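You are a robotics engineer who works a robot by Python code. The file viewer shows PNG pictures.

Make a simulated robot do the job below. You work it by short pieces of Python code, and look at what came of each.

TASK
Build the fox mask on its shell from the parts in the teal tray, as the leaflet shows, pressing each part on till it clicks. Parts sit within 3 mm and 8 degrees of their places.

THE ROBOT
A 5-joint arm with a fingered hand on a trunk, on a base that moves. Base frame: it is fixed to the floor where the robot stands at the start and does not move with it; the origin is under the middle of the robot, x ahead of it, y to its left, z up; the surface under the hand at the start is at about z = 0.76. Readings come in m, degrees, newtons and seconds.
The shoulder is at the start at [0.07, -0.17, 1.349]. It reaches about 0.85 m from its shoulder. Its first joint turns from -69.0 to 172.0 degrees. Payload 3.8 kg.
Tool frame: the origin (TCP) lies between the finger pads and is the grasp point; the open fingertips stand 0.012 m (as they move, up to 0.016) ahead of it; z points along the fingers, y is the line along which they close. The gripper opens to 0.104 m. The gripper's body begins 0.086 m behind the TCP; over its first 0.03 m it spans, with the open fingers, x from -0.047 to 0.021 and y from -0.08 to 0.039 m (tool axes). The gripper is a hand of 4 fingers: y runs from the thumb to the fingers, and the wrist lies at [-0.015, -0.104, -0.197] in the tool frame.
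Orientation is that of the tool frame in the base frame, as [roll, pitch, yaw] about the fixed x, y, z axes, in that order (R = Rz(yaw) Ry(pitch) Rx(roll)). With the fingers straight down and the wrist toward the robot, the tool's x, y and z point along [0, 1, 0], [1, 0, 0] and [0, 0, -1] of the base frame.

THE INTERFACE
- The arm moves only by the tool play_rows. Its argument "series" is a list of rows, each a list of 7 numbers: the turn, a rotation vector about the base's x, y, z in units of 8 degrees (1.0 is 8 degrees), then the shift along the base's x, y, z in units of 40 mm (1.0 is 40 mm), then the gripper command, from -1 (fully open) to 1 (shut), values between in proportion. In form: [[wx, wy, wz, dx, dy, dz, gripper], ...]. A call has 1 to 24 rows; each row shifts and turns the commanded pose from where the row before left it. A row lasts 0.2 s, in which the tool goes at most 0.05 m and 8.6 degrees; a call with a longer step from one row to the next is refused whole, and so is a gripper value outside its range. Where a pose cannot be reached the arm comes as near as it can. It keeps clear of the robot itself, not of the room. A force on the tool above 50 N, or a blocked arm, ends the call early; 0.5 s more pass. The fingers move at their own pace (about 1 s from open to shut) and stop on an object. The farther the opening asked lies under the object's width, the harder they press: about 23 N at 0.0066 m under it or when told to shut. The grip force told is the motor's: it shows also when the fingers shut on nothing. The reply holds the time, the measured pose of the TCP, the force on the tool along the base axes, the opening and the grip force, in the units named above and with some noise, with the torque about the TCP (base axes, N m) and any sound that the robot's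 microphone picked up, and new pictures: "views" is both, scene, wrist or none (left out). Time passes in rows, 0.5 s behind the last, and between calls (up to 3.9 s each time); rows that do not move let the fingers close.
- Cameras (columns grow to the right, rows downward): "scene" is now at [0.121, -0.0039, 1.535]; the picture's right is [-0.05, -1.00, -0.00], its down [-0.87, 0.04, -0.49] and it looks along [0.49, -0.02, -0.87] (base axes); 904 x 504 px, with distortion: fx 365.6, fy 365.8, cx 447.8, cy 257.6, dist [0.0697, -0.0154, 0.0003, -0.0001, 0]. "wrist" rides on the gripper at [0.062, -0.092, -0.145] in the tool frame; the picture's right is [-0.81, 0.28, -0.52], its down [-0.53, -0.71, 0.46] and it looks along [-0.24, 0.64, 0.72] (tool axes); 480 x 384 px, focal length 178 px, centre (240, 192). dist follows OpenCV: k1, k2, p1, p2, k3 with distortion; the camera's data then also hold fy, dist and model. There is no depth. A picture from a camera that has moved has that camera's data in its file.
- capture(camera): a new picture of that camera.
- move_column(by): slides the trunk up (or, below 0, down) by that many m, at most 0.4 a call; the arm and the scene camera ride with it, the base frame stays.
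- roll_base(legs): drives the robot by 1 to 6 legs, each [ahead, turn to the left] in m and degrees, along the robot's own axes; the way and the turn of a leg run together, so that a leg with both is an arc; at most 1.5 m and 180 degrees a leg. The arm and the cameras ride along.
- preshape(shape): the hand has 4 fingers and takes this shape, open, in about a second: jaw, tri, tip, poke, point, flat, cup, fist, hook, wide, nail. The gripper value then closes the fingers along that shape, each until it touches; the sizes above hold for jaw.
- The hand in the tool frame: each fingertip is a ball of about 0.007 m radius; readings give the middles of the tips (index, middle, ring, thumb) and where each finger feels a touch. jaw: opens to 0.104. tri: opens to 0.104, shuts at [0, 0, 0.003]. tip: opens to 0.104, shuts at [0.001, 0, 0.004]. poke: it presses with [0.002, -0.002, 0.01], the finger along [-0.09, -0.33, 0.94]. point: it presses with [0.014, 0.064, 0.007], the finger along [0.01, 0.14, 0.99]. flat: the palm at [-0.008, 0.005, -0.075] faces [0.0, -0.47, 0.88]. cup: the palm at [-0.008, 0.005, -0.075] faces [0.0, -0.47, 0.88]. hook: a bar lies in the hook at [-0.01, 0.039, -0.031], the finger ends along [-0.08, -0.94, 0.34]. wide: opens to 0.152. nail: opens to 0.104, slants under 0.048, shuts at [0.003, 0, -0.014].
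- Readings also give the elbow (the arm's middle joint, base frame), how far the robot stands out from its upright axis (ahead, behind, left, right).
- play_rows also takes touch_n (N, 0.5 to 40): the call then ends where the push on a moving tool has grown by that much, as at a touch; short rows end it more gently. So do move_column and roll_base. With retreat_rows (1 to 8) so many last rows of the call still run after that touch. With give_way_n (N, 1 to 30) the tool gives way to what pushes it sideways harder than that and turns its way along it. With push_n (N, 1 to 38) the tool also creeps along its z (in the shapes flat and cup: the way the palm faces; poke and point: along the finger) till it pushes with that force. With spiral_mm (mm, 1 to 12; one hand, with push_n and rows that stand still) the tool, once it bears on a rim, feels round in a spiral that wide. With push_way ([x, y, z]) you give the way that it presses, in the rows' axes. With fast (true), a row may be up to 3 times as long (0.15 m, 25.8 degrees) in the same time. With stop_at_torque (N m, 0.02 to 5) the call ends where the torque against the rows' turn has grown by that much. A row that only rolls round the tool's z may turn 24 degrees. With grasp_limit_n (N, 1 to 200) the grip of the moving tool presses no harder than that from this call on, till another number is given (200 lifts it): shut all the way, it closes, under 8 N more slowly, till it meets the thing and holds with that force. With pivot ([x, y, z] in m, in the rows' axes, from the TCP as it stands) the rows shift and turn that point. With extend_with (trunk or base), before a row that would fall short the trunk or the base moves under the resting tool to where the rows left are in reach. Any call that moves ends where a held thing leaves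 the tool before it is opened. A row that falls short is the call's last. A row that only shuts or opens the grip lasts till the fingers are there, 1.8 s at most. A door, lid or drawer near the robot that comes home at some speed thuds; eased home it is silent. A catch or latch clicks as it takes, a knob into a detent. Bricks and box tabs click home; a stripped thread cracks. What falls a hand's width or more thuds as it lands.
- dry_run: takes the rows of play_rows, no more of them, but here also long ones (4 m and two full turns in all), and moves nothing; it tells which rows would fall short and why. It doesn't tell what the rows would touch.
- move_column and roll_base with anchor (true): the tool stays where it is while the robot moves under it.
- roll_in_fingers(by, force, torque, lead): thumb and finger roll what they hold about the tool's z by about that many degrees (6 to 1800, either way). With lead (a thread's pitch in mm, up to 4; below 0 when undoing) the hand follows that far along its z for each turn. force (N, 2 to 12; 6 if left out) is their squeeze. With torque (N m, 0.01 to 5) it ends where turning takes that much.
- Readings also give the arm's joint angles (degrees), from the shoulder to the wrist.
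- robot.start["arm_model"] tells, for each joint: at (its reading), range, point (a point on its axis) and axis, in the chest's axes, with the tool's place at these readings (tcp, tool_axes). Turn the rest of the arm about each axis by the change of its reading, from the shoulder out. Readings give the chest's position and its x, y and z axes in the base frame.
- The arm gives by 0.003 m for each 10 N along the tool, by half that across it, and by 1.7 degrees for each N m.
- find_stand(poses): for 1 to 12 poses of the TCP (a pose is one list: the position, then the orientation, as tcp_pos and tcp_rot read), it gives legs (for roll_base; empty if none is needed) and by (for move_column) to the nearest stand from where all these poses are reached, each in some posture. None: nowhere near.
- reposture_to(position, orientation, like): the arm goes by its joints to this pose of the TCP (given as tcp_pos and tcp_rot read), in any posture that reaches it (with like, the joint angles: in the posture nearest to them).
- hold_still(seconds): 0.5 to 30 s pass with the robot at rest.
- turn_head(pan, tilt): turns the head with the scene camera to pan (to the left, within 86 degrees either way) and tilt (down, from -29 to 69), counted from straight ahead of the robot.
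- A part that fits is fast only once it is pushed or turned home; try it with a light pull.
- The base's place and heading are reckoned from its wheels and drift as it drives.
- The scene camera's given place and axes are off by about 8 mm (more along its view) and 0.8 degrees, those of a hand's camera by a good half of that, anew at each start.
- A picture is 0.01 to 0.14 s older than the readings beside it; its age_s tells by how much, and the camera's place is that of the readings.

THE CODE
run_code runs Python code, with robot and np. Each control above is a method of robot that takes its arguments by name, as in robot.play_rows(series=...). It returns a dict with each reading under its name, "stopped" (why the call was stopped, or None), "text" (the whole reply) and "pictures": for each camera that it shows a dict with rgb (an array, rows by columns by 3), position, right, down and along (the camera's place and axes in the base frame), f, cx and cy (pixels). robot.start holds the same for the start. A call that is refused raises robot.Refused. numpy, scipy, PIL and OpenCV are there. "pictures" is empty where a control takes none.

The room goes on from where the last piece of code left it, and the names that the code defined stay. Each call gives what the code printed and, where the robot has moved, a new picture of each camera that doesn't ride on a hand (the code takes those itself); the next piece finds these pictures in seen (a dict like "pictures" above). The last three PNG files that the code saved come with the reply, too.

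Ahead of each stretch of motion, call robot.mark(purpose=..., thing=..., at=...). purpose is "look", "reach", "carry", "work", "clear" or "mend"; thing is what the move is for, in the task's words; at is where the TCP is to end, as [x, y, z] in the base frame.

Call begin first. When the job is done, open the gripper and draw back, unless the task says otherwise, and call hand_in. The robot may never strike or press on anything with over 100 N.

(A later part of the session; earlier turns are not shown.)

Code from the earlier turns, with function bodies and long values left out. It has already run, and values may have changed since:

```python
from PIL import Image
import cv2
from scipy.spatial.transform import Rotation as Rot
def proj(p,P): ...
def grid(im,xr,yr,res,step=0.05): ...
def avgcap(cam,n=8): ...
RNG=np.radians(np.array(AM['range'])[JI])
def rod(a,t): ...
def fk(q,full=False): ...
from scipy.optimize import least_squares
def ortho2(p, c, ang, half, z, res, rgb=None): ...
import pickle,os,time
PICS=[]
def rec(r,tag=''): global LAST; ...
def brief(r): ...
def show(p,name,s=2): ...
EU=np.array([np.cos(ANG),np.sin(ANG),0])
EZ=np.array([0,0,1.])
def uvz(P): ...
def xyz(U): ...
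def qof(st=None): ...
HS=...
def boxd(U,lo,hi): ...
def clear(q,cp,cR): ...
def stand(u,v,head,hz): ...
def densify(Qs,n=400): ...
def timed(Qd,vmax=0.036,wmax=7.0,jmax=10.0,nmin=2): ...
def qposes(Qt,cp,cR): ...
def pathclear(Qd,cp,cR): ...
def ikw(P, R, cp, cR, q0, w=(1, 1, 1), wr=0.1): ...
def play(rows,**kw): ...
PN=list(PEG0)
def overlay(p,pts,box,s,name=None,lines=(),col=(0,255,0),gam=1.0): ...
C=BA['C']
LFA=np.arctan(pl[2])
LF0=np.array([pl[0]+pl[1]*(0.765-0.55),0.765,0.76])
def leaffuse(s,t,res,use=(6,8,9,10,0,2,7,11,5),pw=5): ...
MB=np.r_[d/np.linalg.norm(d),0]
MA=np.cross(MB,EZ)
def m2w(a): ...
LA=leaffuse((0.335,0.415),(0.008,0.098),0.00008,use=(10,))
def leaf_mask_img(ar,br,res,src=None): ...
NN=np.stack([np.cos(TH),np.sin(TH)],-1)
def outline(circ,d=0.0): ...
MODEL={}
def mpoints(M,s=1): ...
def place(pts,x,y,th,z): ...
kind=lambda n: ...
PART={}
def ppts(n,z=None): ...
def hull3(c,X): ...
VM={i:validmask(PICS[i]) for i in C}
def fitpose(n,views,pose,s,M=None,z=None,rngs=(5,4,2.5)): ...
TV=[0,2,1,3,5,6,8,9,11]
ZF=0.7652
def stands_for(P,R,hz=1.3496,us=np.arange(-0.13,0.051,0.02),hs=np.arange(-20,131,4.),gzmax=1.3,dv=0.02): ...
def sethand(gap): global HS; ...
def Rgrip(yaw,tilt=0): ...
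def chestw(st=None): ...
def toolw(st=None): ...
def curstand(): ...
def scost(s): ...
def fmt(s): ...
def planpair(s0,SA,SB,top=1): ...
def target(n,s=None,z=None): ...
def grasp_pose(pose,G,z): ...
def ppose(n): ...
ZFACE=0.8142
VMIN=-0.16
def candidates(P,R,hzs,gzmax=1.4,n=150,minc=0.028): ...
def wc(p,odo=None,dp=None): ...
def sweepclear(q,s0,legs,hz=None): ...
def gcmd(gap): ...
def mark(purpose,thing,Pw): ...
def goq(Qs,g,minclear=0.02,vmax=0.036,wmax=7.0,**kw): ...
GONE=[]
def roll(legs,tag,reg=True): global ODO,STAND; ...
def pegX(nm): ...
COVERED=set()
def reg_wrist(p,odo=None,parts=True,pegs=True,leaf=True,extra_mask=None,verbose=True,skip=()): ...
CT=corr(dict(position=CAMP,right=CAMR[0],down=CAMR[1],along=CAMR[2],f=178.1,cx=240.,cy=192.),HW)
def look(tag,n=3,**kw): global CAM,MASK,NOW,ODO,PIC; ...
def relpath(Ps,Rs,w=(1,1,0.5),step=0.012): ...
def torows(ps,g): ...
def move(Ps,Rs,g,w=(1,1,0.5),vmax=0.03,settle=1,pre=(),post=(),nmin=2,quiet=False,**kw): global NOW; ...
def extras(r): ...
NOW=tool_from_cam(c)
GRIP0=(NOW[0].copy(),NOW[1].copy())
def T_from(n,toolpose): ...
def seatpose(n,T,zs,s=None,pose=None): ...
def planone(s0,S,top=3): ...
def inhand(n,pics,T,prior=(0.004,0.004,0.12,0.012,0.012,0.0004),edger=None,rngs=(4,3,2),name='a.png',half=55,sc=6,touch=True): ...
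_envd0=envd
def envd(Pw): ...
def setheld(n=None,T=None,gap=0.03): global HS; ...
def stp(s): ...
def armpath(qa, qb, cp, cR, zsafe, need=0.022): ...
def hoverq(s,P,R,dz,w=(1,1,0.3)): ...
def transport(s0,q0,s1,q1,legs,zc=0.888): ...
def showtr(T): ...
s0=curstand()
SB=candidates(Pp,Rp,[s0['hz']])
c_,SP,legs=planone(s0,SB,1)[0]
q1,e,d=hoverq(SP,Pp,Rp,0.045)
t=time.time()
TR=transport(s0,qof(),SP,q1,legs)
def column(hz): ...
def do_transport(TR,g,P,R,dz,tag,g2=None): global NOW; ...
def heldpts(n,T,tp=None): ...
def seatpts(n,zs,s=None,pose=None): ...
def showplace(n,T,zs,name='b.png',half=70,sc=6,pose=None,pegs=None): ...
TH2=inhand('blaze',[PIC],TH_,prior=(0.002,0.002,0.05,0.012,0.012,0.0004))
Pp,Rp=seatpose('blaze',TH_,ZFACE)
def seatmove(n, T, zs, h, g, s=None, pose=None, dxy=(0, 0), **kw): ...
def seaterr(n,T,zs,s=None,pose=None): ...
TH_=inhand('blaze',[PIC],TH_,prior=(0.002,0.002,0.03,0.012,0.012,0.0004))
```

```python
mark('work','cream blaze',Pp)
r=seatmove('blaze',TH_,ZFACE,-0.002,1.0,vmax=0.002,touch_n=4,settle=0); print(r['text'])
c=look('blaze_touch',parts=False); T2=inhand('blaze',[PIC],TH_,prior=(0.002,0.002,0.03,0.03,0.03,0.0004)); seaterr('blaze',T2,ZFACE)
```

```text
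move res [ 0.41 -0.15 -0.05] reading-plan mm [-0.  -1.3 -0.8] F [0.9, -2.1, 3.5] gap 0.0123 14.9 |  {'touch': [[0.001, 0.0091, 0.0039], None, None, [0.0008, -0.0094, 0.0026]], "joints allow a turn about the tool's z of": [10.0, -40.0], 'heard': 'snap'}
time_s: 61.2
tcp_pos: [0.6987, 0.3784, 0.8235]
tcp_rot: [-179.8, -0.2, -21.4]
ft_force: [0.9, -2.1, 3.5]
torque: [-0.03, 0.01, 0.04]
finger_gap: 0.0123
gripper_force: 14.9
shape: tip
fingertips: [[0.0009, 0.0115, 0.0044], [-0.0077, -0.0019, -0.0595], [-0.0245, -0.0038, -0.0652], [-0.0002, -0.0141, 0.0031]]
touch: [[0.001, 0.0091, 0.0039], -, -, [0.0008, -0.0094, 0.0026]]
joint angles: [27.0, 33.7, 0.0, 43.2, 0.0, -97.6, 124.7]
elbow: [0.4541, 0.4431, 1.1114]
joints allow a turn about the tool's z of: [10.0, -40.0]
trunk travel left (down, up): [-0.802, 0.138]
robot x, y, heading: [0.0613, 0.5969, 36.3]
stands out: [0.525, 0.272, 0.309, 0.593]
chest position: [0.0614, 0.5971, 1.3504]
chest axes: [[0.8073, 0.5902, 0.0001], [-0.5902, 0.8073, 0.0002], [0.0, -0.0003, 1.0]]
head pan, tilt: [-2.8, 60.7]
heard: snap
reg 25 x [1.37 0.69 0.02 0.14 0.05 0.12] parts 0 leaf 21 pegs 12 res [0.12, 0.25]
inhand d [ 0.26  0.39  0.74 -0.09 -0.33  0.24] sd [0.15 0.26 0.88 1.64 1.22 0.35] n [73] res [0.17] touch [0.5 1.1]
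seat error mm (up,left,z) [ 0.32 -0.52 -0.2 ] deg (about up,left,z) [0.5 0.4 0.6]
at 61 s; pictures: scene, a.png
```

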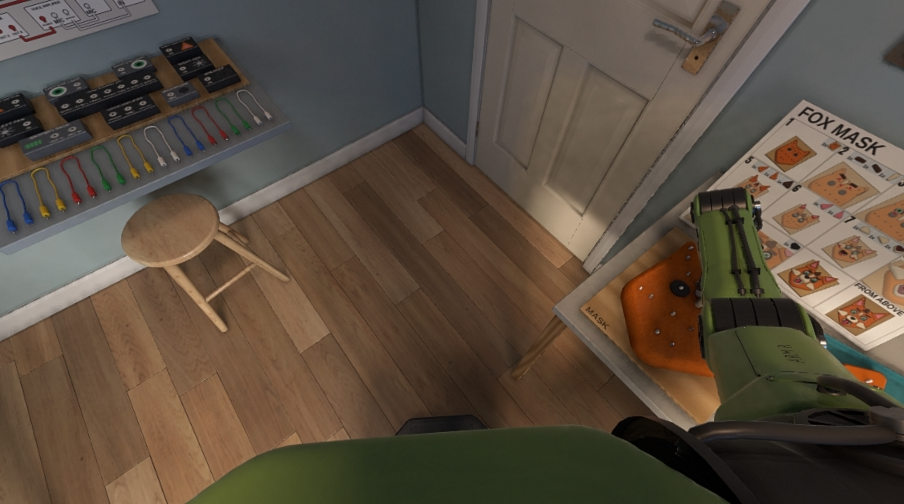

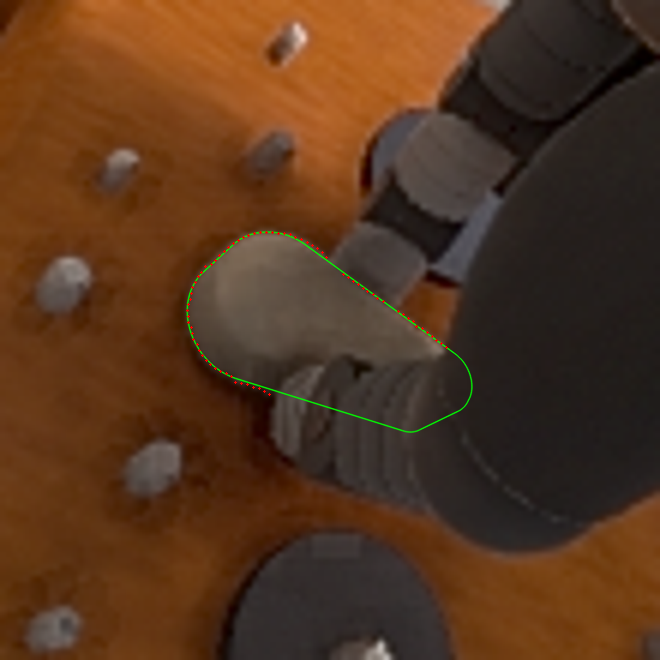

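```python
def zrows(dz,g,n=1,settle=0):
    global NOW
    Qs,e,cp,cR=relpath([NOW[0]+[0,0,dz]],[NOW[1]]); ps=qposes([Qs[0]+(Qs[-1]-Qs[0])*t for t in np.linspace(0,1,n+1)],cp,cR)
    return torows(ps,g)+[[0]*6+[float(g)]]*settle
r=play(zrows(0.003,1.0,2,3)); print(r['ft_force'],extras(r),r['tcp_pos'])
c=look('blaze_pull',parts=False); T2=inhand('blaze',[PIC],T2,prior=(0.002,0.002,0.03,0.03,0.03,0.0004),name=None); seaterr('blaze',T2,ZFACE)
```

```text
[2.2, -1.1, -2.5] {'mean force': [1.67, -1.59, -2.36], 'touch': [[0.0004, 0.0094, 0.0044], None, None, [0.0006, -0.0086, 0.0028]], "joints allow a turn about the tool's z of": [10.0, -40.0]} [0.6977, 0.3793, 0.8246]
reg 26 x [-1.3   1.5  -0.11  0.11  0.03  0.56] parts 0 leaf 21 pegs 12 res [0.11, 0.22]
inhand d [-0.51 -0.47 -0.04 -0.08  0.45 -0.1 ] sd [0.14 0.27 0.9  1.64 1.21 0.36] n [70] res [0.15] touch [1.4 0. ]
seat error mm (up,left,z) [ 0.58 -0.01  0.42] deg (about up,left,z) [ 0.4 -0.   0.8]
at 62 s; pictures: scene
```

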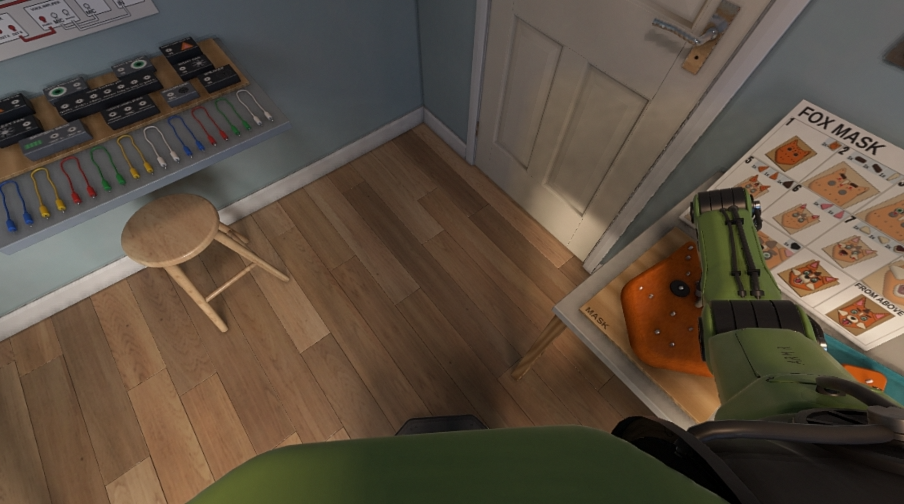

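```python
r=play(zrows(-0.007,1.0,4,2),touch_n=14); print(r['ft_force'],extras(r),r['tcp_pos'],r['stopped'])
NOW=toolw()
mark('clear','cream blaze',NOW[0]+[0,0,0.06])
play(zrows(0.003,1.0,1,0)+[[0]*6+[gcmd(0.026)]]); print(LAST['ft_force'],extras(LAST),LAST['finger_gap']); NOW=toolw()
COVERED|={'blazeT','blazeB'}; sethand(0.026)
r=move([NOW[0]+[0,0,0.062]],[NOW[1]],gcmd(0.026),vmax=0.02,settle=0)
c=look('blaze_done',parts=False)
u=proj(CAM,m2w([0.015,0,0.82])).astype(int); overlay(CAM,[],(u[0]-60,u[1]-60,u[0]+60,u[1]+60),6,'a.png',lines=[hull3(CAM,seatpts('blaze',ZFACE))],gam=0.8);
```

```text
[-0.4, -1.6, 10.2] {'mean force': [-0.02, -2.44, 9.52], 'touch': [[0.0018, 0.0096, 0.0057], None, None, [0.0007, -0.0086, 0.0035]], "joints allow a turn about the tool's z of": [10.0, -40.0]} [0.6975, 0.3783, 0.825] None
[-1.4, -1.8, 2.2] {'touch': [[0.004, 0.0234, 0.0119], None, None, None], "joints allow a turn about the tool's z of": [10.0, -40.0]} 0.0289
move res [-3.01  1.03  0.6 ] reading-plan mm [-0.4 -1.6 -0.7] F [0.8, -0.7, -1.3] gap 0.0266 0.2 |  {"joints allow a turn about the tool's z of": [0.0, -30.0]}
reg 27 x [ 0.18 -2.47  0.07  0.08  0.06  1.2 ] parts 0 leaf 36 pegs 13 res [0.07, 0.21]
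at 67 s; pictures: scene, a.png
```

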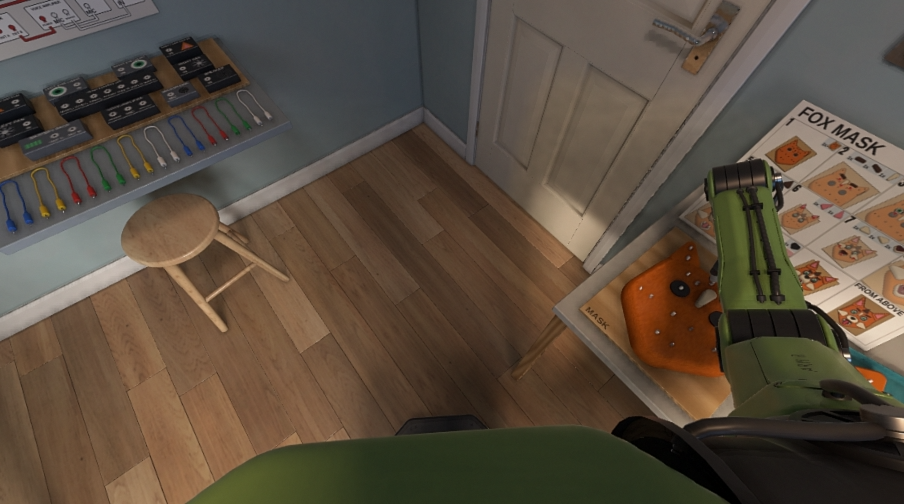

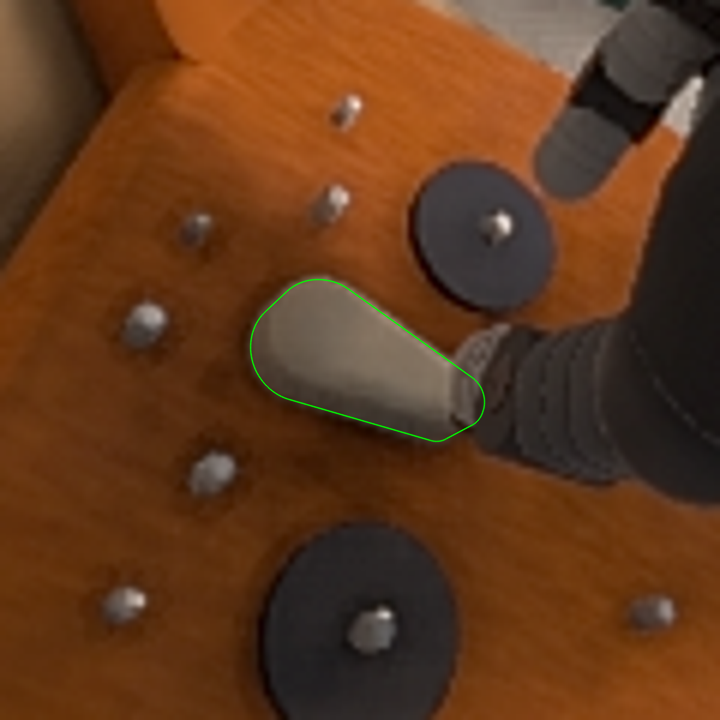

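```python
C[23],_,VM[23]=reg_wrist(PICS[23],verbose=False)
def partortho(n,views,half=0.035,res=0.0002,z=None,gam=0.55,ang=None,draw=True):
    p=PART[n]; M=MODEL[kind(n)]; ims=[]
    for i in views:
        im=ortho2(C[i],(p['x'],p['y']),np.degrees(p['th']) if ang is None else ang,(half,half),ZF+M['h']*0.9 if z is None else z,res); im=(255*(im/255.)**gam).astype(np.uint8)
        if draw:
            o=outline(M['c'])*[1,p['s']]; cv2.polylines(im,[np.round(np.stack([(half-o[:,1])/res,(half-o[:,0])/res],-1)).astype(np.int32)[::1]],True,(255,255,0),1)
        cv2.putText(im,str(i),(3,14),0,0.5,(255,255,255),1); ims.append(im)
    return np.hstack(ims)
Image.fromarray(np.vstack([partortho('browA',[0,2,1,3],draw=False),partortho('browB',[0,2,1,17],draw=False)])).save('a.png')
Image.fromarray(leaffuse((0.12,0.23),(0.185,0.28),0.0001,use=(8,))).save('b.png')
Image.fromarray(leaf_mask_img((0.015,0.06),(-0.075,0.075),0.00012,LA)).save('c.png')
```

```text
at 67 s; pictures: a.png, b.png, c.png
```

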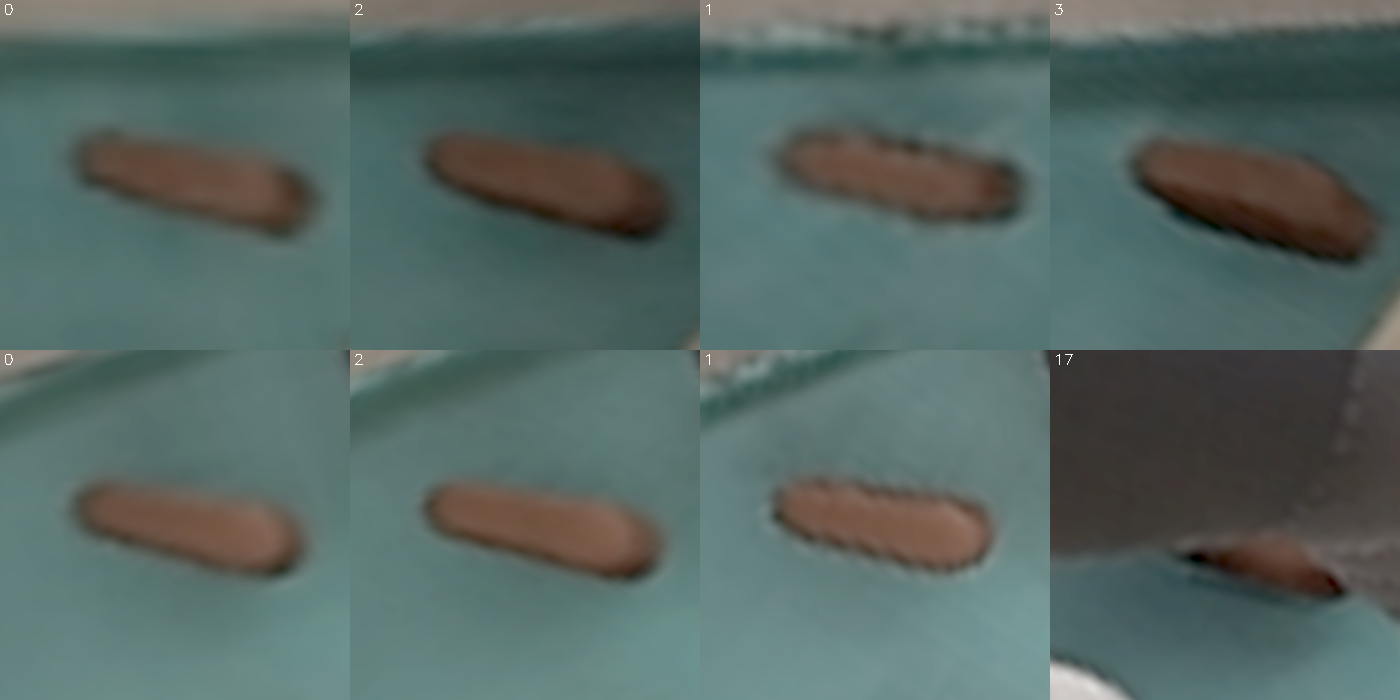

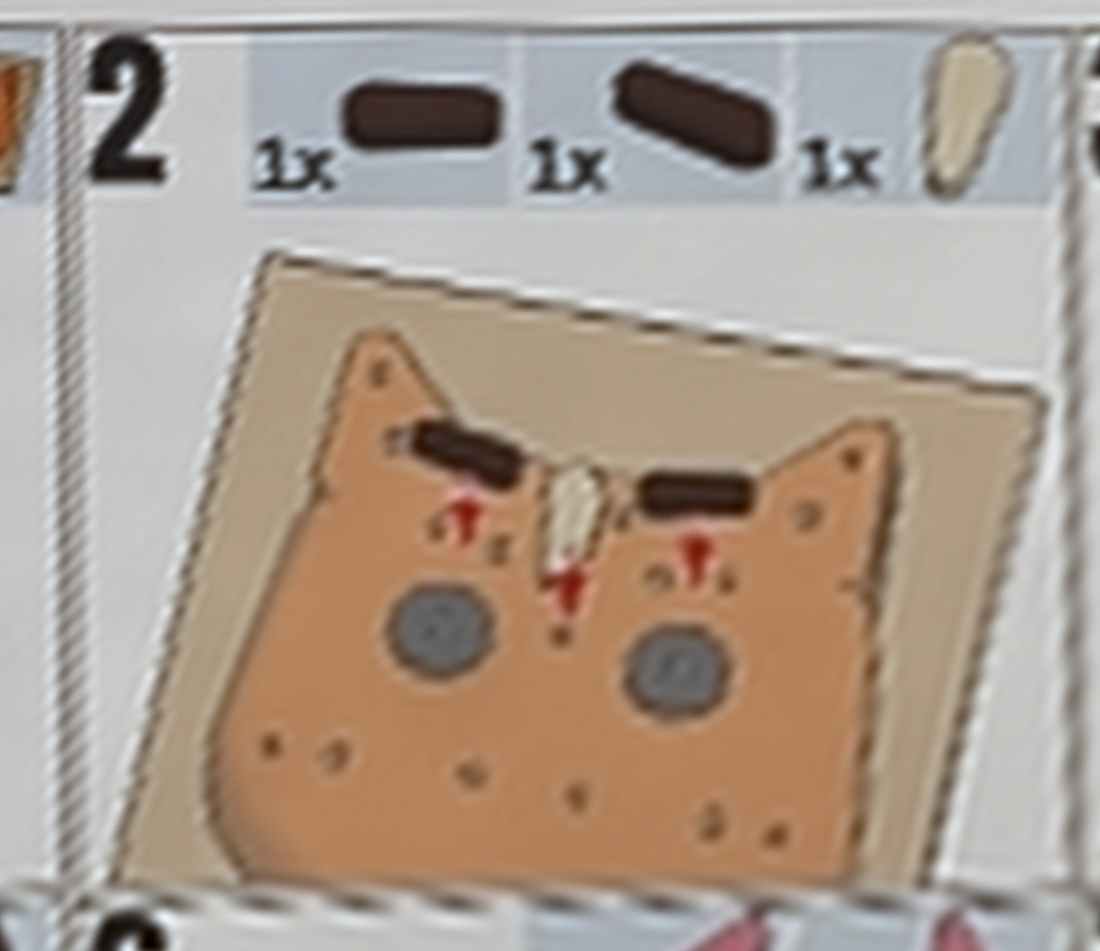

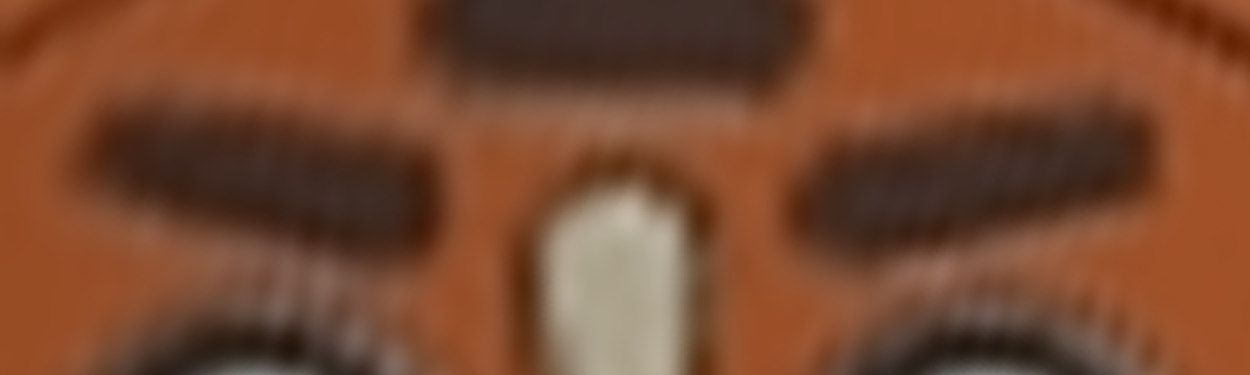

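```python
def set_side(n,s):
    # brows are symmetric about their long axis: the same bar, seen as the other side's
    p=PART[n]
    if p['s']!=s:
        c=MODEL[kind(n)]['c']; a=np.arctan2(*(c[1,:2]-c[0,:2])[::-1]); p['th']+=2*a*p['s']; p['s']=s
def plan_part(n,Gs,zs,hzs=None,pose=None,gap=0.03,top=3,gzmax=1.4):
    s0=curstand(); hzs=hzs or [s0['hz']]; out=[]; sethand(gap)
    for G in Gs:
        SA=candidates(*grasp_pose(ppose(n),G,ZF),hzs,gzmax); 
        if not SA: print('no pick',G); continue
        SB=candidates(*grasp_pose(pose or target(n),dict(G,phi=G.get('phi2',G['phi'])),zs),hzs,gzmax)
        if not SB: print('no place',G); continue
        for c,a,b,l1,l2 in planpair(s0,SA,SB,1): out.append((c+G.get('cost',0),G,a,b,l1,l2))
    out.sort(key=lambda a:a[0])
    for c,G,a,b,l1,l2 in out[:top]: print(round(c,2),{k:round(v,4) for k,v in G.items()},'\n   pick ',fmt(a),np.round(l1,2).tolist(),'\n   place',fmt(b),np.round(l2,2).tolist())
    return out
def go_pick(n,plan,gap,label,dz=0.05):
    global CUR
    c,G,a,b,l1,l2=plan; P,R=grasp_pose(ppose(n),G,ZF); CUR=dict(n=n,G=G,gap=gap,label=label,place=b); sethand(gap)
    q1,e,d=hoverq(a,P,R,dz); TR=transport(curstand(),qof(),a,q1,l1); showtr(TR)
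    mark('reach',label,P); do_transport(TR,gcmd(gap),P,R,dz,n+'_pick')
    look(n+'_hover',6); C[PIC['id']]=CAM; VM[PIC['id']]=MASK; TV.append(PIC['id'])
    check_part(n)
def check_part(n,name='a.png',half=60,sc=6):
    p=PART[n]; G=CUR['G']
    try:
        x,e,E=fitpose(n,[PIC['id']],ppose(n),p['s'],rngs=(4,2.5)); print('pose in this picture vs model mm,deg',((x-ppose(n))*[1e3,1e3,57.3]).round(2),'err %.2f'%e,len(E[PIC['id']]))
    except Exception as ex: print('not visible',ex)
    P,R=grasp_pose(ppose(n),G,ZF); w=CUR['gap']/2+0.0075; th=np.linspace(0,6.28,20)
    tips=[(P+R@[0,sg*w,0.004]+0.0075*np.c_[np.cos(th),np.sin(th),0*th],(255,0,255)) for sg in(1,-1)]
    u=proj(CAM,ppts(n).mean(0)).astype(int); overlay(CAM,[],(u[0]-half,u[1]-half,u[0]+half,u[1]+half),sc,name,lines=[hull3(CAM,ppts(n))]+tips,gam=0.7)
def do_pick(force=10,lift=0.045,zs=None,pose=None,half=55,sc=6,**kw):
    global TH_,GRIP0
    n=CUR['n']; G=CUR['G']; g=gcmd(CUR['gap']); P,R=grasp_pose(ppose(n),G,ZF)
    r=move([P+[0,0,0.028],P],[R,R],g,vmax=0.008,settle=0,touch_n=4)
    assert not r['stopped'],'touched something'
    r=play([[0]*6+[1.0]]*2,grasp_limit_n=force); print('grip',r['finger_gap'],r['gripper_force'],r['ft_force'],r.get('touch'),r['stopped'] or '')
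    look(n+'_grip',skip=[n]); p1=PIC; p1['moved']=(n,); GRIP0=NOW; print('tool above floor mm %.1f'%((NOW[0][2]-ZF)*1e3))
    GONE.append(n); mark('carry',CUR['label'],grasp_pose(pose or target(n),G,zs or ZFACE)[0])
    r=move([NOW[0]+[0,0,lift]],[NOW[1]],1.0,vmax=0.016,settle=0,w=(1,1,0.3)); look(n+'_lift',5)
    TH_=inhand(n,[p1,PIC],T_from(n,GRIP0),half=half,sc=sc,**kw); print('part in tool mm',(TH_[1]*1e3).round(1))
def go_place(zs,pose=None,dz=0.04,hzs=None,gzmax=1.4,half=70,sc=6,dry=False,pegs=None,**kw):
    global TH_
    n=CUR['n']; setheld(n,TH_,LAST['finger_gap']); P,R=seatpose(n,TH_,zs,pose=pose); s0=curstand()
    SB=candidates(P,R,hzs or sorted({round(s0['hz'],3),round(CUR['place']['hz'],3)}),gzmax); TR=None
    for c_,SP,legs in planone(s0,SB,5):
        q1,e,d=hoverq(SP,P,R,dz); TR=transport(s0,qof(),SP,q1,legs)
        if TR: break
    showtr(TR)
    if dry: return TR
    mark('carry',CUR['label'],P); do_transport(TR,1.0,P,R,dz,n+'_place')
    look(n+'_over',5,parts=False); TH_=inhand(n,[PIC],TH_,prior=(0.002,0.002,0.04,0.012,0.012,0.0004),**kw); showplace(n,TH_,zs,pose=pose,half=half,sc=sc,pegs=pegs); seaterr(n,TH_,zs,pose=pose)
set_side('browB',-1); c=MODEL['brow']['c']; BRA=np.degrees(np.arctan2(*(c[1,:2]-c[0,:2])[::-1])); print(BRA)
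PLN=plan_part('browB',[dict(a=0,b=0,phi=-BRA+d,dz=0.0135) for d in(90,-90)],ZFACE,[1.35])
```

```text
78.49433374224975
no pick {'a': 0, 'b': 0, 'phi': np.float64(11.50566625775025), 'dz': 0.0135}
no place {'a': 0, 'b': 0, 'phi': np.float64(-168.49433374224975), 'dz': 0.0135}
at 67 s; pictures: none, as the robot has not moved
```

```python
PLN=plan_part('browB',[dict(a=0,b=0,phi=-BRA+90,dz=0.0135,tilt=t,cost=abs(t)*0.004) for t in(0,-12,-20,-30)],ZFACE,[1.35,1.42],top=4,gzmax=1.6)
print('--- A as right'); set_side('browA',-1)
P2=plan_part('browA',[dict(a=0,b=0,phi=-BRA+90,dz=0.0135,tilt=t,cost=abs(t)*0.004) for t in(-30,-40)],ZFACE,[1.28,1.35],top=2,gzmax=1.6); set_side('browA',1)
print('--- A as left')
P2=plan_part('browA',[dict(a=0,b=0,phi=BRA-90,dz=0.0135,tilt=t,cost=abs(t)*0.004) for t in(0,10)],ZFACE,[1.2,1.24,1.28],top=2,gzmax=1.6)
```

```text
2.2 {'a': 0, 'b': 0, 'phi': np.float64(11.5057), 'dz': 0.0135, 'tilt': -20, 'cost': 0.08} 
   pick  u -0.050 v -0.159 h 49 hz 1.35 gz 0.51 gxy 1.27 q [-38.  49.  92. -21.  33.] [[-0.31, 75.01], [-0.48, -63.05]] 
   place u -0.010 v 0.125 h 79 hz 1.35 gz 1.20 gxy 1.58 q [ 11.  42.  57. -78.  67.] [[0.29, 30.0]]
2.2 {'a': 0, 'b': 0, 'phi': np.float64(11.5057), 'dz': 0.0135, 'tilt': -12, 'cost': 0.048} 
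   pick  u -0.030 v -0.156 h 52 hz 1.35 gz 1.12 gxy 1.43 q [-45.  53.  92. -14.  46.] [[-0.41, 78.01], [-0.39, -63.05]] 
   place u 0.010 v 0.113 h 76 hz 1.35 gz 1.05 gxy 1.38 q [  9.  39.  65. -77.  71.] [[0.27, 24.0]]
2.21 {'a': 0, 'b': 0, 'phi': np.float64(11.5057), 'dz': 0.0135, 'tilt': -30, 'cost': 0.12} 
   pick  u -0.170 v -0.007 h 43 hz 1.35 gz 1.19 gxy 1.73 q [-33.  53.  63.   4.  26.] [[-0.36, 60.01], [-0.25, -54.05]] 
   place u -0.090 v 0.275 h 70 hz 1.35 gz 1.40 gxy 1.46 q [  2.  45.  61. -77.  59.] [[0.3, 27.0]]
2.28 {'a': 0, 'b': 0, 'phi': np.float64(11.5057), 'dz': 0.0135, 'tilt': 0, 'cost': 0.0} 
   pick  u -0.030 v -0.102 h 64 hz 1.42 gz 1.60 gxy 1.14 q [-45.  43.  57.  21.  53.] [[-0.26, 69.01], [-0.47, -42.05]] 
   place u -0.010 v 0.174 h 70 hz 1.42 gz 0.95 gxy 0.90 q [  2.  36.  61. -55.  78.] [[0.28, 6.0]]
--- A as right
no pick {'a': 0, 'b': 0, 'phi': np.float64(11.50566625775025), 'dz': 0.0135, 'tilt': -30, 'cost': 0.12}
no pick {'a': 0, 'b': 0, 'phi': np.float64(11.50566625775025), 'dz': 0.0135, 'tilt': -40, 'cost': 0.16}
--- A as left
no pick {'a': 0, 'b': 0, 'phi': np.float64(-11.50566625775025), 'dz': 0.0135, 'tilt': 0, 'cost': 0.0}
no pick {'a': 0, 'b': 0, 'phi': np.float64(-11.50566625775025), 'dz': 0.0135, 'tilt': 10, 'cost': 0.04}
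at 67 s; pictures: none, as the robot has not moved
```

```python
PLACED={'blaze':(target('blaze'),ZFACE,1)}
def sethand(gap):
    global HS,NFING
    w=gap/2+0.007
    F=[[0,w,0.004,0.0077],[0,-w,0.003,0.008],[0,-w-0.004,-0.004,0.009],[0.002,w+0.005,-0.01,0.0085],[0.003,w+0.008,-0.024,0.01],[0,-w-0.011,-0.015,0.012]]
    B=[[0.005,max(w+0.008,0.03),-0.05,0.012],[0.005,max(0.025,w*0.7),-0.08,0.014],[-0.003,-max(w+0.016,0.04),-0.04,0.017],[-0.005,-0.055,-0.075,0.024],[-0.009,-0.003,-0.047,0.008],[-0.025,-0.007,-0.055,0.008],[-0.012,0.02,-0.05,0.011],[-0.032,0.018,-0.057,0.012],
       [-0.013,0.01,-0.11,0.034],[-0.013,-0.05,-0.11,0.034],[-0.013,-0.07,-0.15,0.04],[0.062,-0.092,-0.145,0.028],[-0.015,-0.104,-0.197,0.05]]
    HS=np.array(F+B); NFING=len(F)
def setheld(n=None,T=None,gap=0.03):
    global HS,NFING
    sethand(gap)
    if n:
        M=MODEL[kind(n)]; c=M['c']; O=outline(c,0.004)*[1,PART[n]['s']]; O=O[np.unique((O@NN[::12].T).argmax(0))]
        P=np.c_[O,np.full(len(O),0.004)]; HS=np.vstack([np.c_[P@T[0].T+T[1],np.full(len(O),0.004)],HS]); NFING+=len(O)
def spheres(q,cp,cR):
    p,R,pts,_=fk(q,True); S=[HS[:,:3]@R.T+p]; r=[HS[:,3]]; t=np.linspace(0,1,6)[:,None]
    S+=[pts[2]*(1-t)+pts[3]*t,pts[1]*(1-t[3:])+pts[2]*t[3:]]; r+=[np.linspace(0.06,0.05,6),np.full(3,0.065)]
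    return np.vstack(S)@cR.T+cp,np.concatenate(r)
def build_obst(skip=()):
    global OB
    L=[]
    for n,p in PART.items():
        if n in skip: continue
        if n in PLACED: pose,z,s=PLACED[n]
        elif n in GONE: continue
        else: pose,z,s=ppose(n),ZF,p['s']
        M=MODEL[kind(n)]; O=place(np.c_[outline(M['c'])*[1,s],np.zeros(len(outline(M['c'])))],*pose,0)[:,:2]
        L.append(np.r_[(O@NN[::4].T).max(0),z+M['h']+(0.008 if kind(n) in('ear','mouth','muzzle') else 0)])
    OB=np.array(L)
def envd(Pw):
    U=uvz(Pw); out={}
    out['table']=boxd(U,(0.305,-1.5,0.70),(1.0,0.78,0.78)); out['table']=np.minimum(out['table'],boxd(U,(0.29,-1.5,0.7),(0.9,-0.19,0.82)))
    out['shell']=boxd(U,(0.36,0.468,0.7),(0.645,0.706,0.823))
    d2=np.maximum(((Pw[:,:2]@NN[::4].T)[:,None]-OB[None,:,:-1]).max(-1),0); dz=Pw[:,2:3]-OB[None,:,-1]
    out['parts']=np.hypot(d2,np.maximum(dz,0)).min(1)
    out['shelf']=boxd(U,(0.69,-1.5,1.07),(1.0,0.325,1.115))
    D=U-LF0; L=np.stack([D[...,0]*np.cos(LFA)-D[...,2]*np.sin(LFA),D[...,1],D[...,0]*np.sin(LFA)+D[...,2]*np.cos(LFA)],-1)
    out['leaf']=boxd(L,(-0.003,-0.44,0),(0.2,0.0,0.32)); out['wall']=0.95-U[...,0]
    return out
def armclear(q,cp,cR,full=False):
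    S,r=spheres(q,cp,cR); E=envd(S); d={n:(E[n]-r)[NFING:].min()+0.018 for n in('table','shell','parts')}; d.update({n:(E[n]-r).min() for n in('shelf','leaf','wall')})
    return d if full else min(d.values())
def sclear(s): return armclear(s['q'],*stp(s))
def candidates(P,R,hzs,gzmax=1.4,n=150,minc=0.026):
    S=[s for hz in hzs for s in stands_for(P,R,hz,us=np.arange(-0.19,0.051,0.02),hs=np.arange(-20,131,3.),gzmax=gzmax,dv=0.025) if s['v']>VMIN]
    S.sort(key=scost); S=S[::max(1,len(S)//(2*n))]; S=[s for s in S if sclear(s)>minc]
    if uvz(P)[0]>0.58 and uvz(P)[1]<0.45: S=[s for s in S if armclear(hoverq(s,P,R,0.035)[0],*stp(s),True)['shelf']>0.02]
    return S
build_obst()
print('--- A as right'); set_side('browA',-1)
P2=plan_part('browA',[dict(a=0,b=0,phi=-BRA+90,dz=0.0135,tilt=t,cost=abs(t)*0.004) for t in(-30,-40)],ZFACE,[1.25,1.3,1.35],top=2,gzmax=1.6); set_side('browA',1)
print('--- A as left')
P2=plan_part('browA',[dict(a=0,b=0,phi=BRA-90,dz=0.0135,tilt=t,cost=abs(t)*0.004) for t in(0,15,25,35)],ZFACE,[1.2,1.27,1.35],top=4,gzmax=1.6)
```

```text
--- A as right
no pick {'a': 0, 'b': 0, 'phi': np.float64(11.50566625775025), 'dz': 0.0135, 'tilt': -30, 'cost': 0.12}
no pick {'a': 0, 'b': 0, 'phi': np.float64(11.50566625775025), 'dz': 0.0135, 'tilt': -40, 'cost': 0.16}
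--- A as left
no pick {'a': 0, 'b': 0, 'phi': np.float64(-11.50566625775025), 'dz': 0.0135, 'tilt': 0, 'cost': 0.0}
no pick {'a': 0, 'b': 0, 'phi': np.float64(-11.50566625775025), 'dz': 0.0135, 'tilt': 25, 'cost': 0.1}
no pick {'a': 0, 'b': 0, 'phi': np.float64(-11.50566625775025), 'dz': 0.0135, 'tilt': 35, 'cost': 0.14}
2.25 {'a': 0, 'b': 0, 'phi': np.float64(-11.5057), 'dz': 0.0135, 'tilt': 15, 'cost': 0.06} 
   pick  u -0.030 v 0.080 h 28 hz 1.20 gz 0.72 gxy 2.18 q [ 23.  43.  61. -96. 121.] [[0.0, 46.38], [-0.51, 0.0], [0.0, -55.42]] 
   place u -0.010 v 0.125 h 70 hz 1.20 gz 0.57 gxy 1.79 q [ 23.  40.  78. -89.  92.] [[0.05, 42.0]]
at 67 s; pictures: none, as the robot has not moved
```

```python
def debug_opts(P,yaw,tilts,hzs,gzmax=2.5):
    for t in tilts:
        R=Rgrip(yaw,t)
        for hz in hzs:
            S=stands_for(P,R,hz,us=np.arange(-0.19,0.051,0.02),hs=np.arange(-30,140,3.),gzmax=gzmax,dv=0.025)
            if not S: print(t,hz,'none'); continue
            S.sort(key=scost); S=S[:80]; cl=[armclear(s['q'],*stp(s),True) for s in S]; j=int(np.argmax([min(min(c.values()),0.04)-0.01*scost(s) for c,s in zip(cl,S)]))
            print(t,hz,len(S),fmt(S[j]),{k:round(v,3) for k,v in cl[j].items() if v<0.06})
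sethand(0.028); PA=np.array([PART['browA']['x'],PART['browA']['y'],ZF+0.0135]); yawA=np.degrees(PART['browA']['th'])+BRA; print(yawA)
debug_opts(PA,yawA,(0,10,20,30),(1.15,1.2,1.27,1.35)); debug_opts(PA,yawA+180,(-25,-35,-45),(1.2,1.27,1.35))
```

```text
340.1327457555367
0 1.15 3 u 0.050 v 0.354 h 6 hz 1.15 gz 0.42 gxy 2.60 q [ 33.  46.  55. -96.  87.] {'table': np.float64(0.04), 'parts': np.float64(0.037), 'shelf': np.float64(0.044)}
0 1.2 8 u 0.050 v 0.306 h 9 hz 1.20 gz 0.65 gxy 2.31 q [ 28.  43.  55. -94.  94.] {'table': np.float64(0.04), 'parts': np.float64(0.037), 'shelf': np.float64(0.044)}
0 1.27 9 u 0.050 v 0.243 h 15 hz 1.27 gz 0.99 gxy 2.12 q [ 24.  40.  49. -88. 103.] {'table': np.float64(0.04), 'parts': np.float64(0.037), 'shelf': np.float64(0.037)}
0 1.35 none
10 1.15 18 u 0.050 v 0.337 h 3 hz 1.15 gz 0.47 gxy 2.08 q [ 27.  43.  68. -95.  96.] {'table': np.float64(0.039), 'parts': np.float64(0.032), 'shelf': np.float64(0.051)}
10 1.2 28 u 0.030 v 0.241 h 12 hz 1.20 gz 0.68 gxy 1.96 q [ 22.  42.  67. -95. 107.] {'table': np.float64(0.039), 'parts': np.float64(0.032), 'shelf': np.float64(0.051)}
10 1.27 30 u 0.010 v 0.052 h 30 hz 1.27 gz 0.91 gxy 1.87 q [ 20.  39.  56. -94. 124.] {'table': np.float64(0.039), 'parts': np.float64(0.032), 'shelf': np.float64(0.051)}
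10 1.35 4 u 0.050 v 0.222 h 21 hz 1.35 gz 1.48 gxy 1.72 q [ 15.  39.  41. -70. 119.] {'table': np.float64(0.039), 'parts': np.float64(0.032), 'shelf': np.float64(0.047)}
20 1.15 45 u 0.050 v 0.408 h -3 hz 1.15 gz 0.59 gxy 1.83 q [ 27.  43.  65. -81.  97.] {'table': np.float64(0.037), 'parts': np.float64(0.022)}
20 1.2 60 u 0.050 v 0.395 h 0 hz 1.20 gz 0.81 gxy 1.69 q [ 22.  43.  61. -75. 103.] {'table': np.float64(0.037), 'parts': np.float64(0.022)}
20 1.27 56 u 0.010 v 0.000 h 36 hz 1.27 gz 1.02 gxy 1.72 q [ 11.  40.  65. -94. 138.] {'table': np.float64(0.037), 'parts': np.float64(0.022)}
20 1.35 19 u 0.050 v 0.252 h 21 hz 1.35 gz 1.41 gxy 1.20 q [  5.  41.  49. -64. 130.] {'table': np.float64(0.037), 'parts': np.float64(0.022)}
30 1.15 80 u 0.050 v 0.439 h -6 hz 1.15 gz 0.71 gxy 1.54 q [ 24.  43.  66. -70. 103.] {'table': np.float64(0.033), 'parts': np.float64(0.011)}
30 1.2 80 u 0.050 v 0.445 h -3 hz 1.20 gz 0.89 gxy 1.38 q [ 21.  44.  58. -61. 108.] {'table': np.float64(0.033), 'parts': np.float64(0.011)}
30 1.27 80 u 0.050 v 0.406 h 6 hz 1.27 gz 1.18 gxy 1.11 q [ 10.  46.  53. -54. 121.] {'table': np.float64(0.033), 'parts': np.float64(0.011)}
30 1.35 30 u 0.050 v 0.254 h 27 hz 1.35 gz 1.48 gxy 0.75 q [ -9.  45.  55. -58. 150.] {'table': np.float64(0.033), 'parts': np.float64(0.012)}
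-25 1.2 none
-25 1.27 none
-25 1.35 1 u 0.010 v -0.186 h 72 hz 1.35 gz 2.38 gxy 2.97 q [-35.  54.  39.  25.  37.] {'table': np.float64(0.037), 'parts': np.float64(0.036), 'shelf': np.float64(0.053)}
-35 1.2 none
-35 1.27 none
-35 1.35 17 u 0.010 v -0.293 h 72 hz 1.35 gz 0.96 gxy 1.94 q [-23.  52.  46.   6.  24.] {'table': np.float64(0.034), 'parts': np.float64(0.024)}
-45 1.2 none
-45 1.27 73 u 0.010 v -0.338 h 63 hz 1.27 gz 0.00 gxy 1.37 q [-17.  54.  71. -17.  11.] {'table': np.float64(0.03), 'parts': np.float64(0.011)}
-45 1.35 25 u 0.010 v -0.335 h 63 hz 1.35 gz 0.14 gxy 1.32 q [-3. 42. 46. -3. -5.] {'table': np.float64(0.03), 'parts': np.float64(0.011)}
at 67 s; pictures: none, as the robot has not moved
```

```python
ims=[]
for i in (1,12,17,18,23,27):
    p=PICS[i]; c=C[i] if i in C else wc(p,p['odo']); res=0.005
    us=np.arange(0.6,-1.0,-res); vs=np.arange(0.8,-1.4,-res); U,V=np.meshgrid(us,vs,indexing='ij'); X=xyz(np.stack([U,V,0*U],-1))
    uv=proj(c,X).astype(np.float32); uv[((X-c['position'])@c['along'])<0.05]=-99
    im=cv2.remap(p['rgb'],uv[...,0],uv[...,1],cv2.INTER_LINEAR); ims.append(grid(im,(-1.0,0.6),(-1.4,0.8),res,0.3))
Image.fromarray(np.vstack([np.hstack(ims[:3]),np.hstack(ims[3:])])).save('a.png'); show(PICS[27],'b.png')
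```

```text
at 67 s; pictures: a.png, b.png
```

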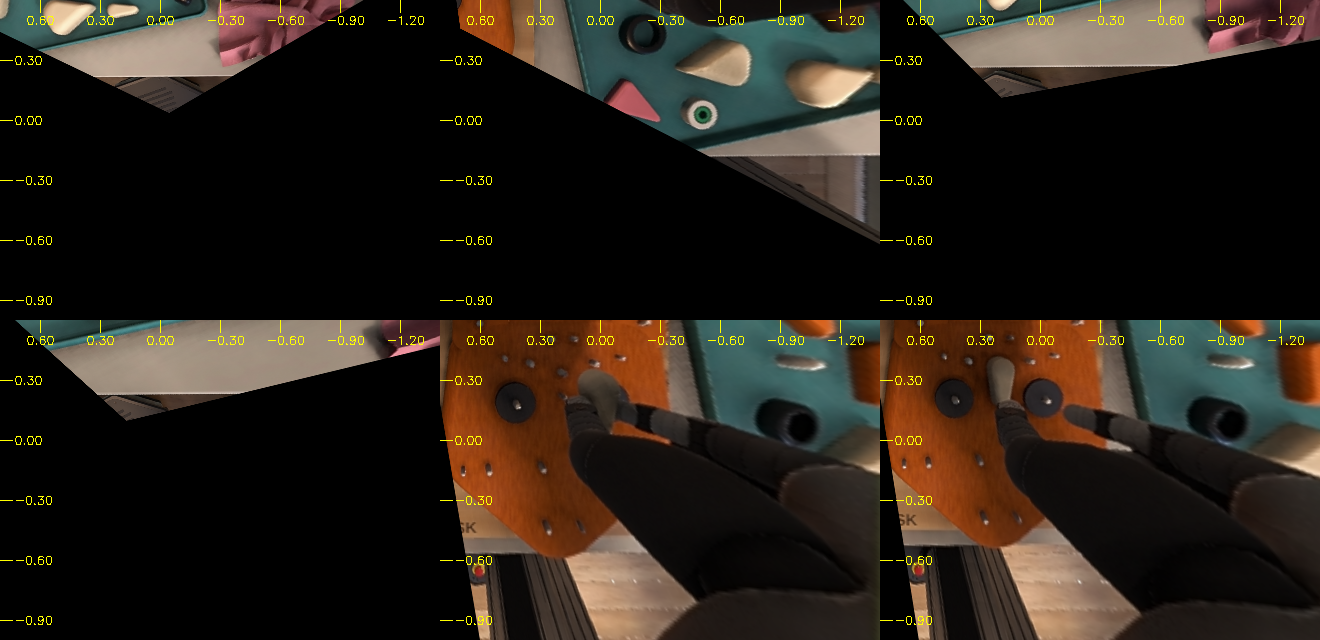

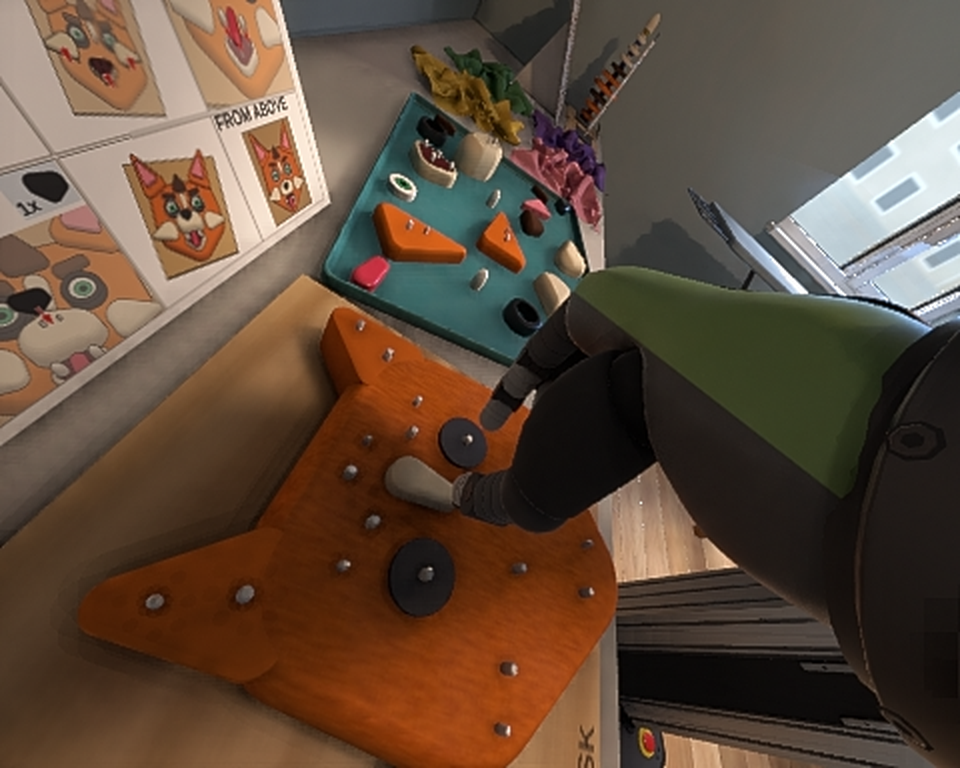

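```python
VMIN=-0.26
PLN=plan_part('browB',[dict(a=0,b=0,phi=-BRA+90,dz=0.0135,tilt=t,cost=abs(t)*0.004) for t in(-10,-18)],ZFACE,[1.35],top=2,gzmax=1.4)
go_pick('browB',PLN[0],0.027,'right brow')
show(PIC,'b.png')
```

```text
2.17 {'a': 0, 'b': 0, 'phi': np.float64(11.5057), 'dz': 0.0135, 'tilt': -10, 'cost': 0.04} 
   pick  u -0.010 v -0.220 h 58 hz 1.35 gz 0.84 gxy 1.36 q [-44.  51.  94. -20.  50.] [[-0.38, 75.01], [-0.49, -54.05]] 
   place u 0.010 v 0.070 h 79 hz 1.35 gz 1.06 gxy 1.46 q [ 15.  40.  56. -73.  71.] [[0.29, 21.0]]
2.18 {'a': 0, 'b': 0, 'phi': np.float64(11.5057), 'dz': 0.0135, 'tilt': -18, 'cost': 0.072} 
   pick  u -0.070 v -0.193 h 55 hz 1.35 gz 0.65 gxy 1.37 q [-39.  52.  87. -18.  42.] [[-0.37, 69.01], [-0.44, -51.05]] 
   place u -0.030 v 0.139 h 76 hz 1.35 gz 1.17 gxy 1.51 q [ 11.  41.  57. -75.  65.] [[0.34, 21.0]]
carry q [  24.   36.   58. -111.  123.] sweep 0.037 knots 0 6 len [ 0. 89.] legs [[-0.38, 75.01], [-0.49, -54.05]] | u -0.010 v -0.220 h 58 hz 1.35 gz 0.84 gxy 1.36 q [-44.  51.  94. -20.  50.]
scene reg n 112 e 0.05 shift mm -10.0 3.3 deg -0.33 | stand u -0.008 v -0.224 h 58.2
residual at the target [ 0.06 -0.13 -0.11]
err mm [-0.4  0.6 -1.2] deg [-0.07  0.08  0.05] dq [-0.2 -0.   0.1 -0.2  0.1] rows 22 
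reg 29 x [ 0.44  0.73  0.05 -0.12  0.13  0.56] parts 13 leaf 2 pegs 0 res [0.21, 0.22]
pose in this picture vs model mm,deg [ 0.01  0.27 -0.11] err 0.09 63
at 78 s; pictures: scene, a.png, b.png
```

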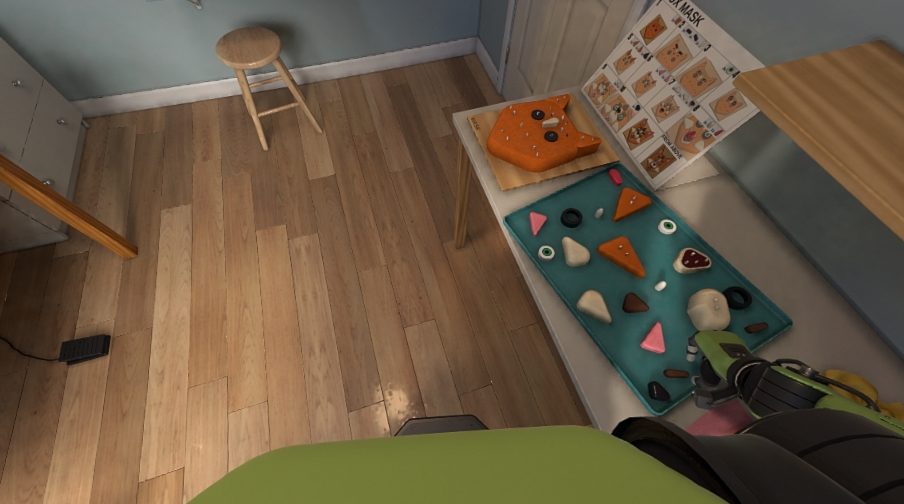

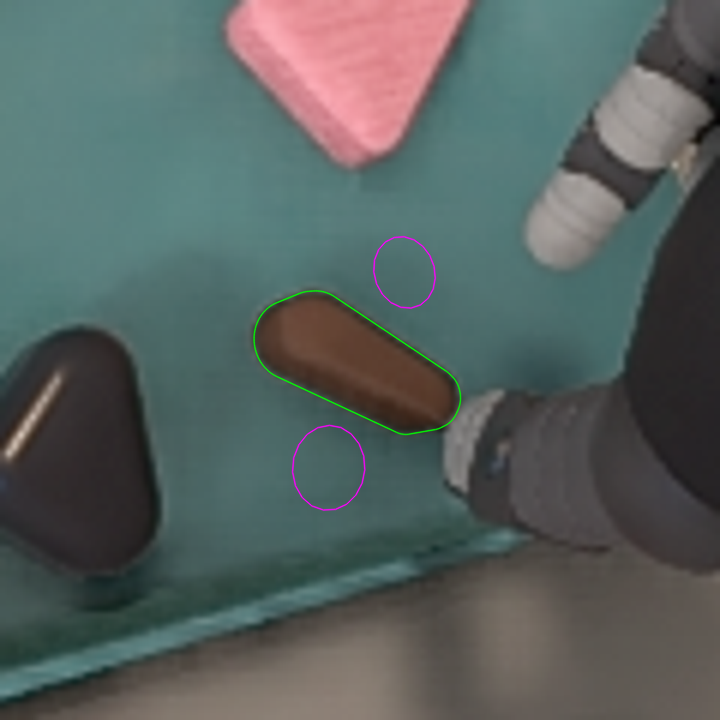

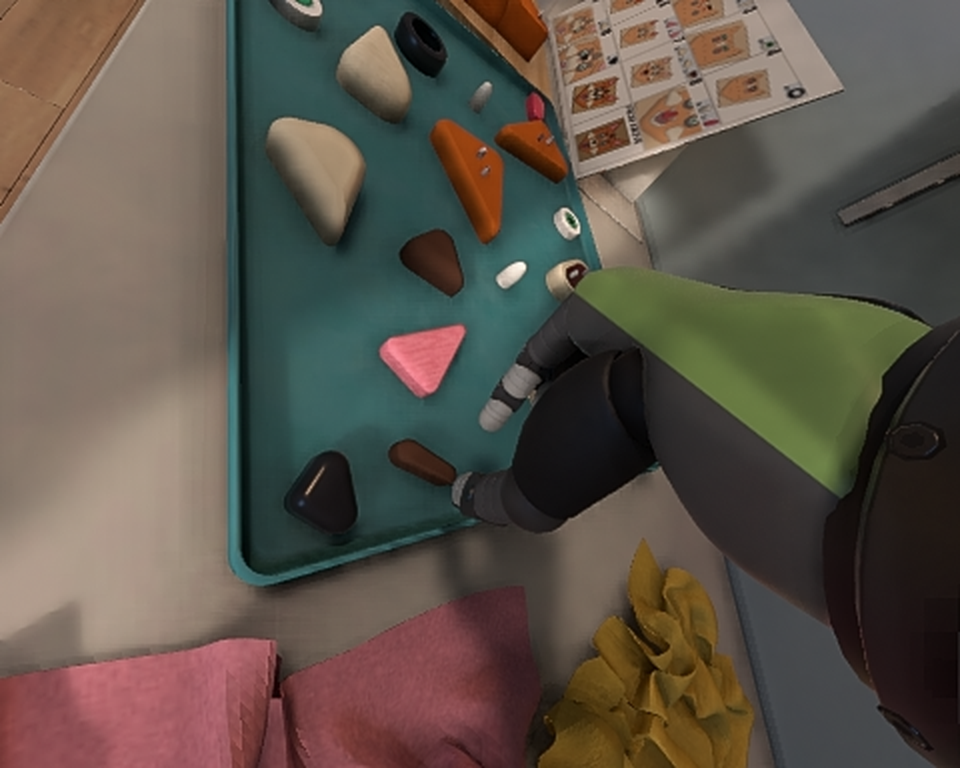

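```python
q_=avgcap('wrist',24); cc=dict(CAM,rgb=q_['rgbf'].astype(np.float32))
def hp(n,c,half,res=0.00015,gain=6,z=None):
    p=PART[n]; M=MODEL[kind(n)]; im=ortho2(c,(p['x'],p['y']),np.degrees(p['th']),(half,half),ZF+M['h'] if z is None else z,res).astype(np.float32)
    g=im.sum(-1); d=g/(cv2.GaussianBlur(g,(0,0),0.002/res)+1)-1
    return np.hstack([np.clip(255*(np.clip(im,0,255)/255)**0.55,0,255),np.dstack([np.clip(128+128*gain*d,0,255)]*3)]).astype(np.uint8)
Image.fromarray(hp('browB',cc,0.03,0.0001,8)).save('a.png'); Image.fromarray(hp('pinkB',cc,0.045,0.00015,12)).save('b.png')
```

```text
at 78 s; pictures: a.png, b.png
```

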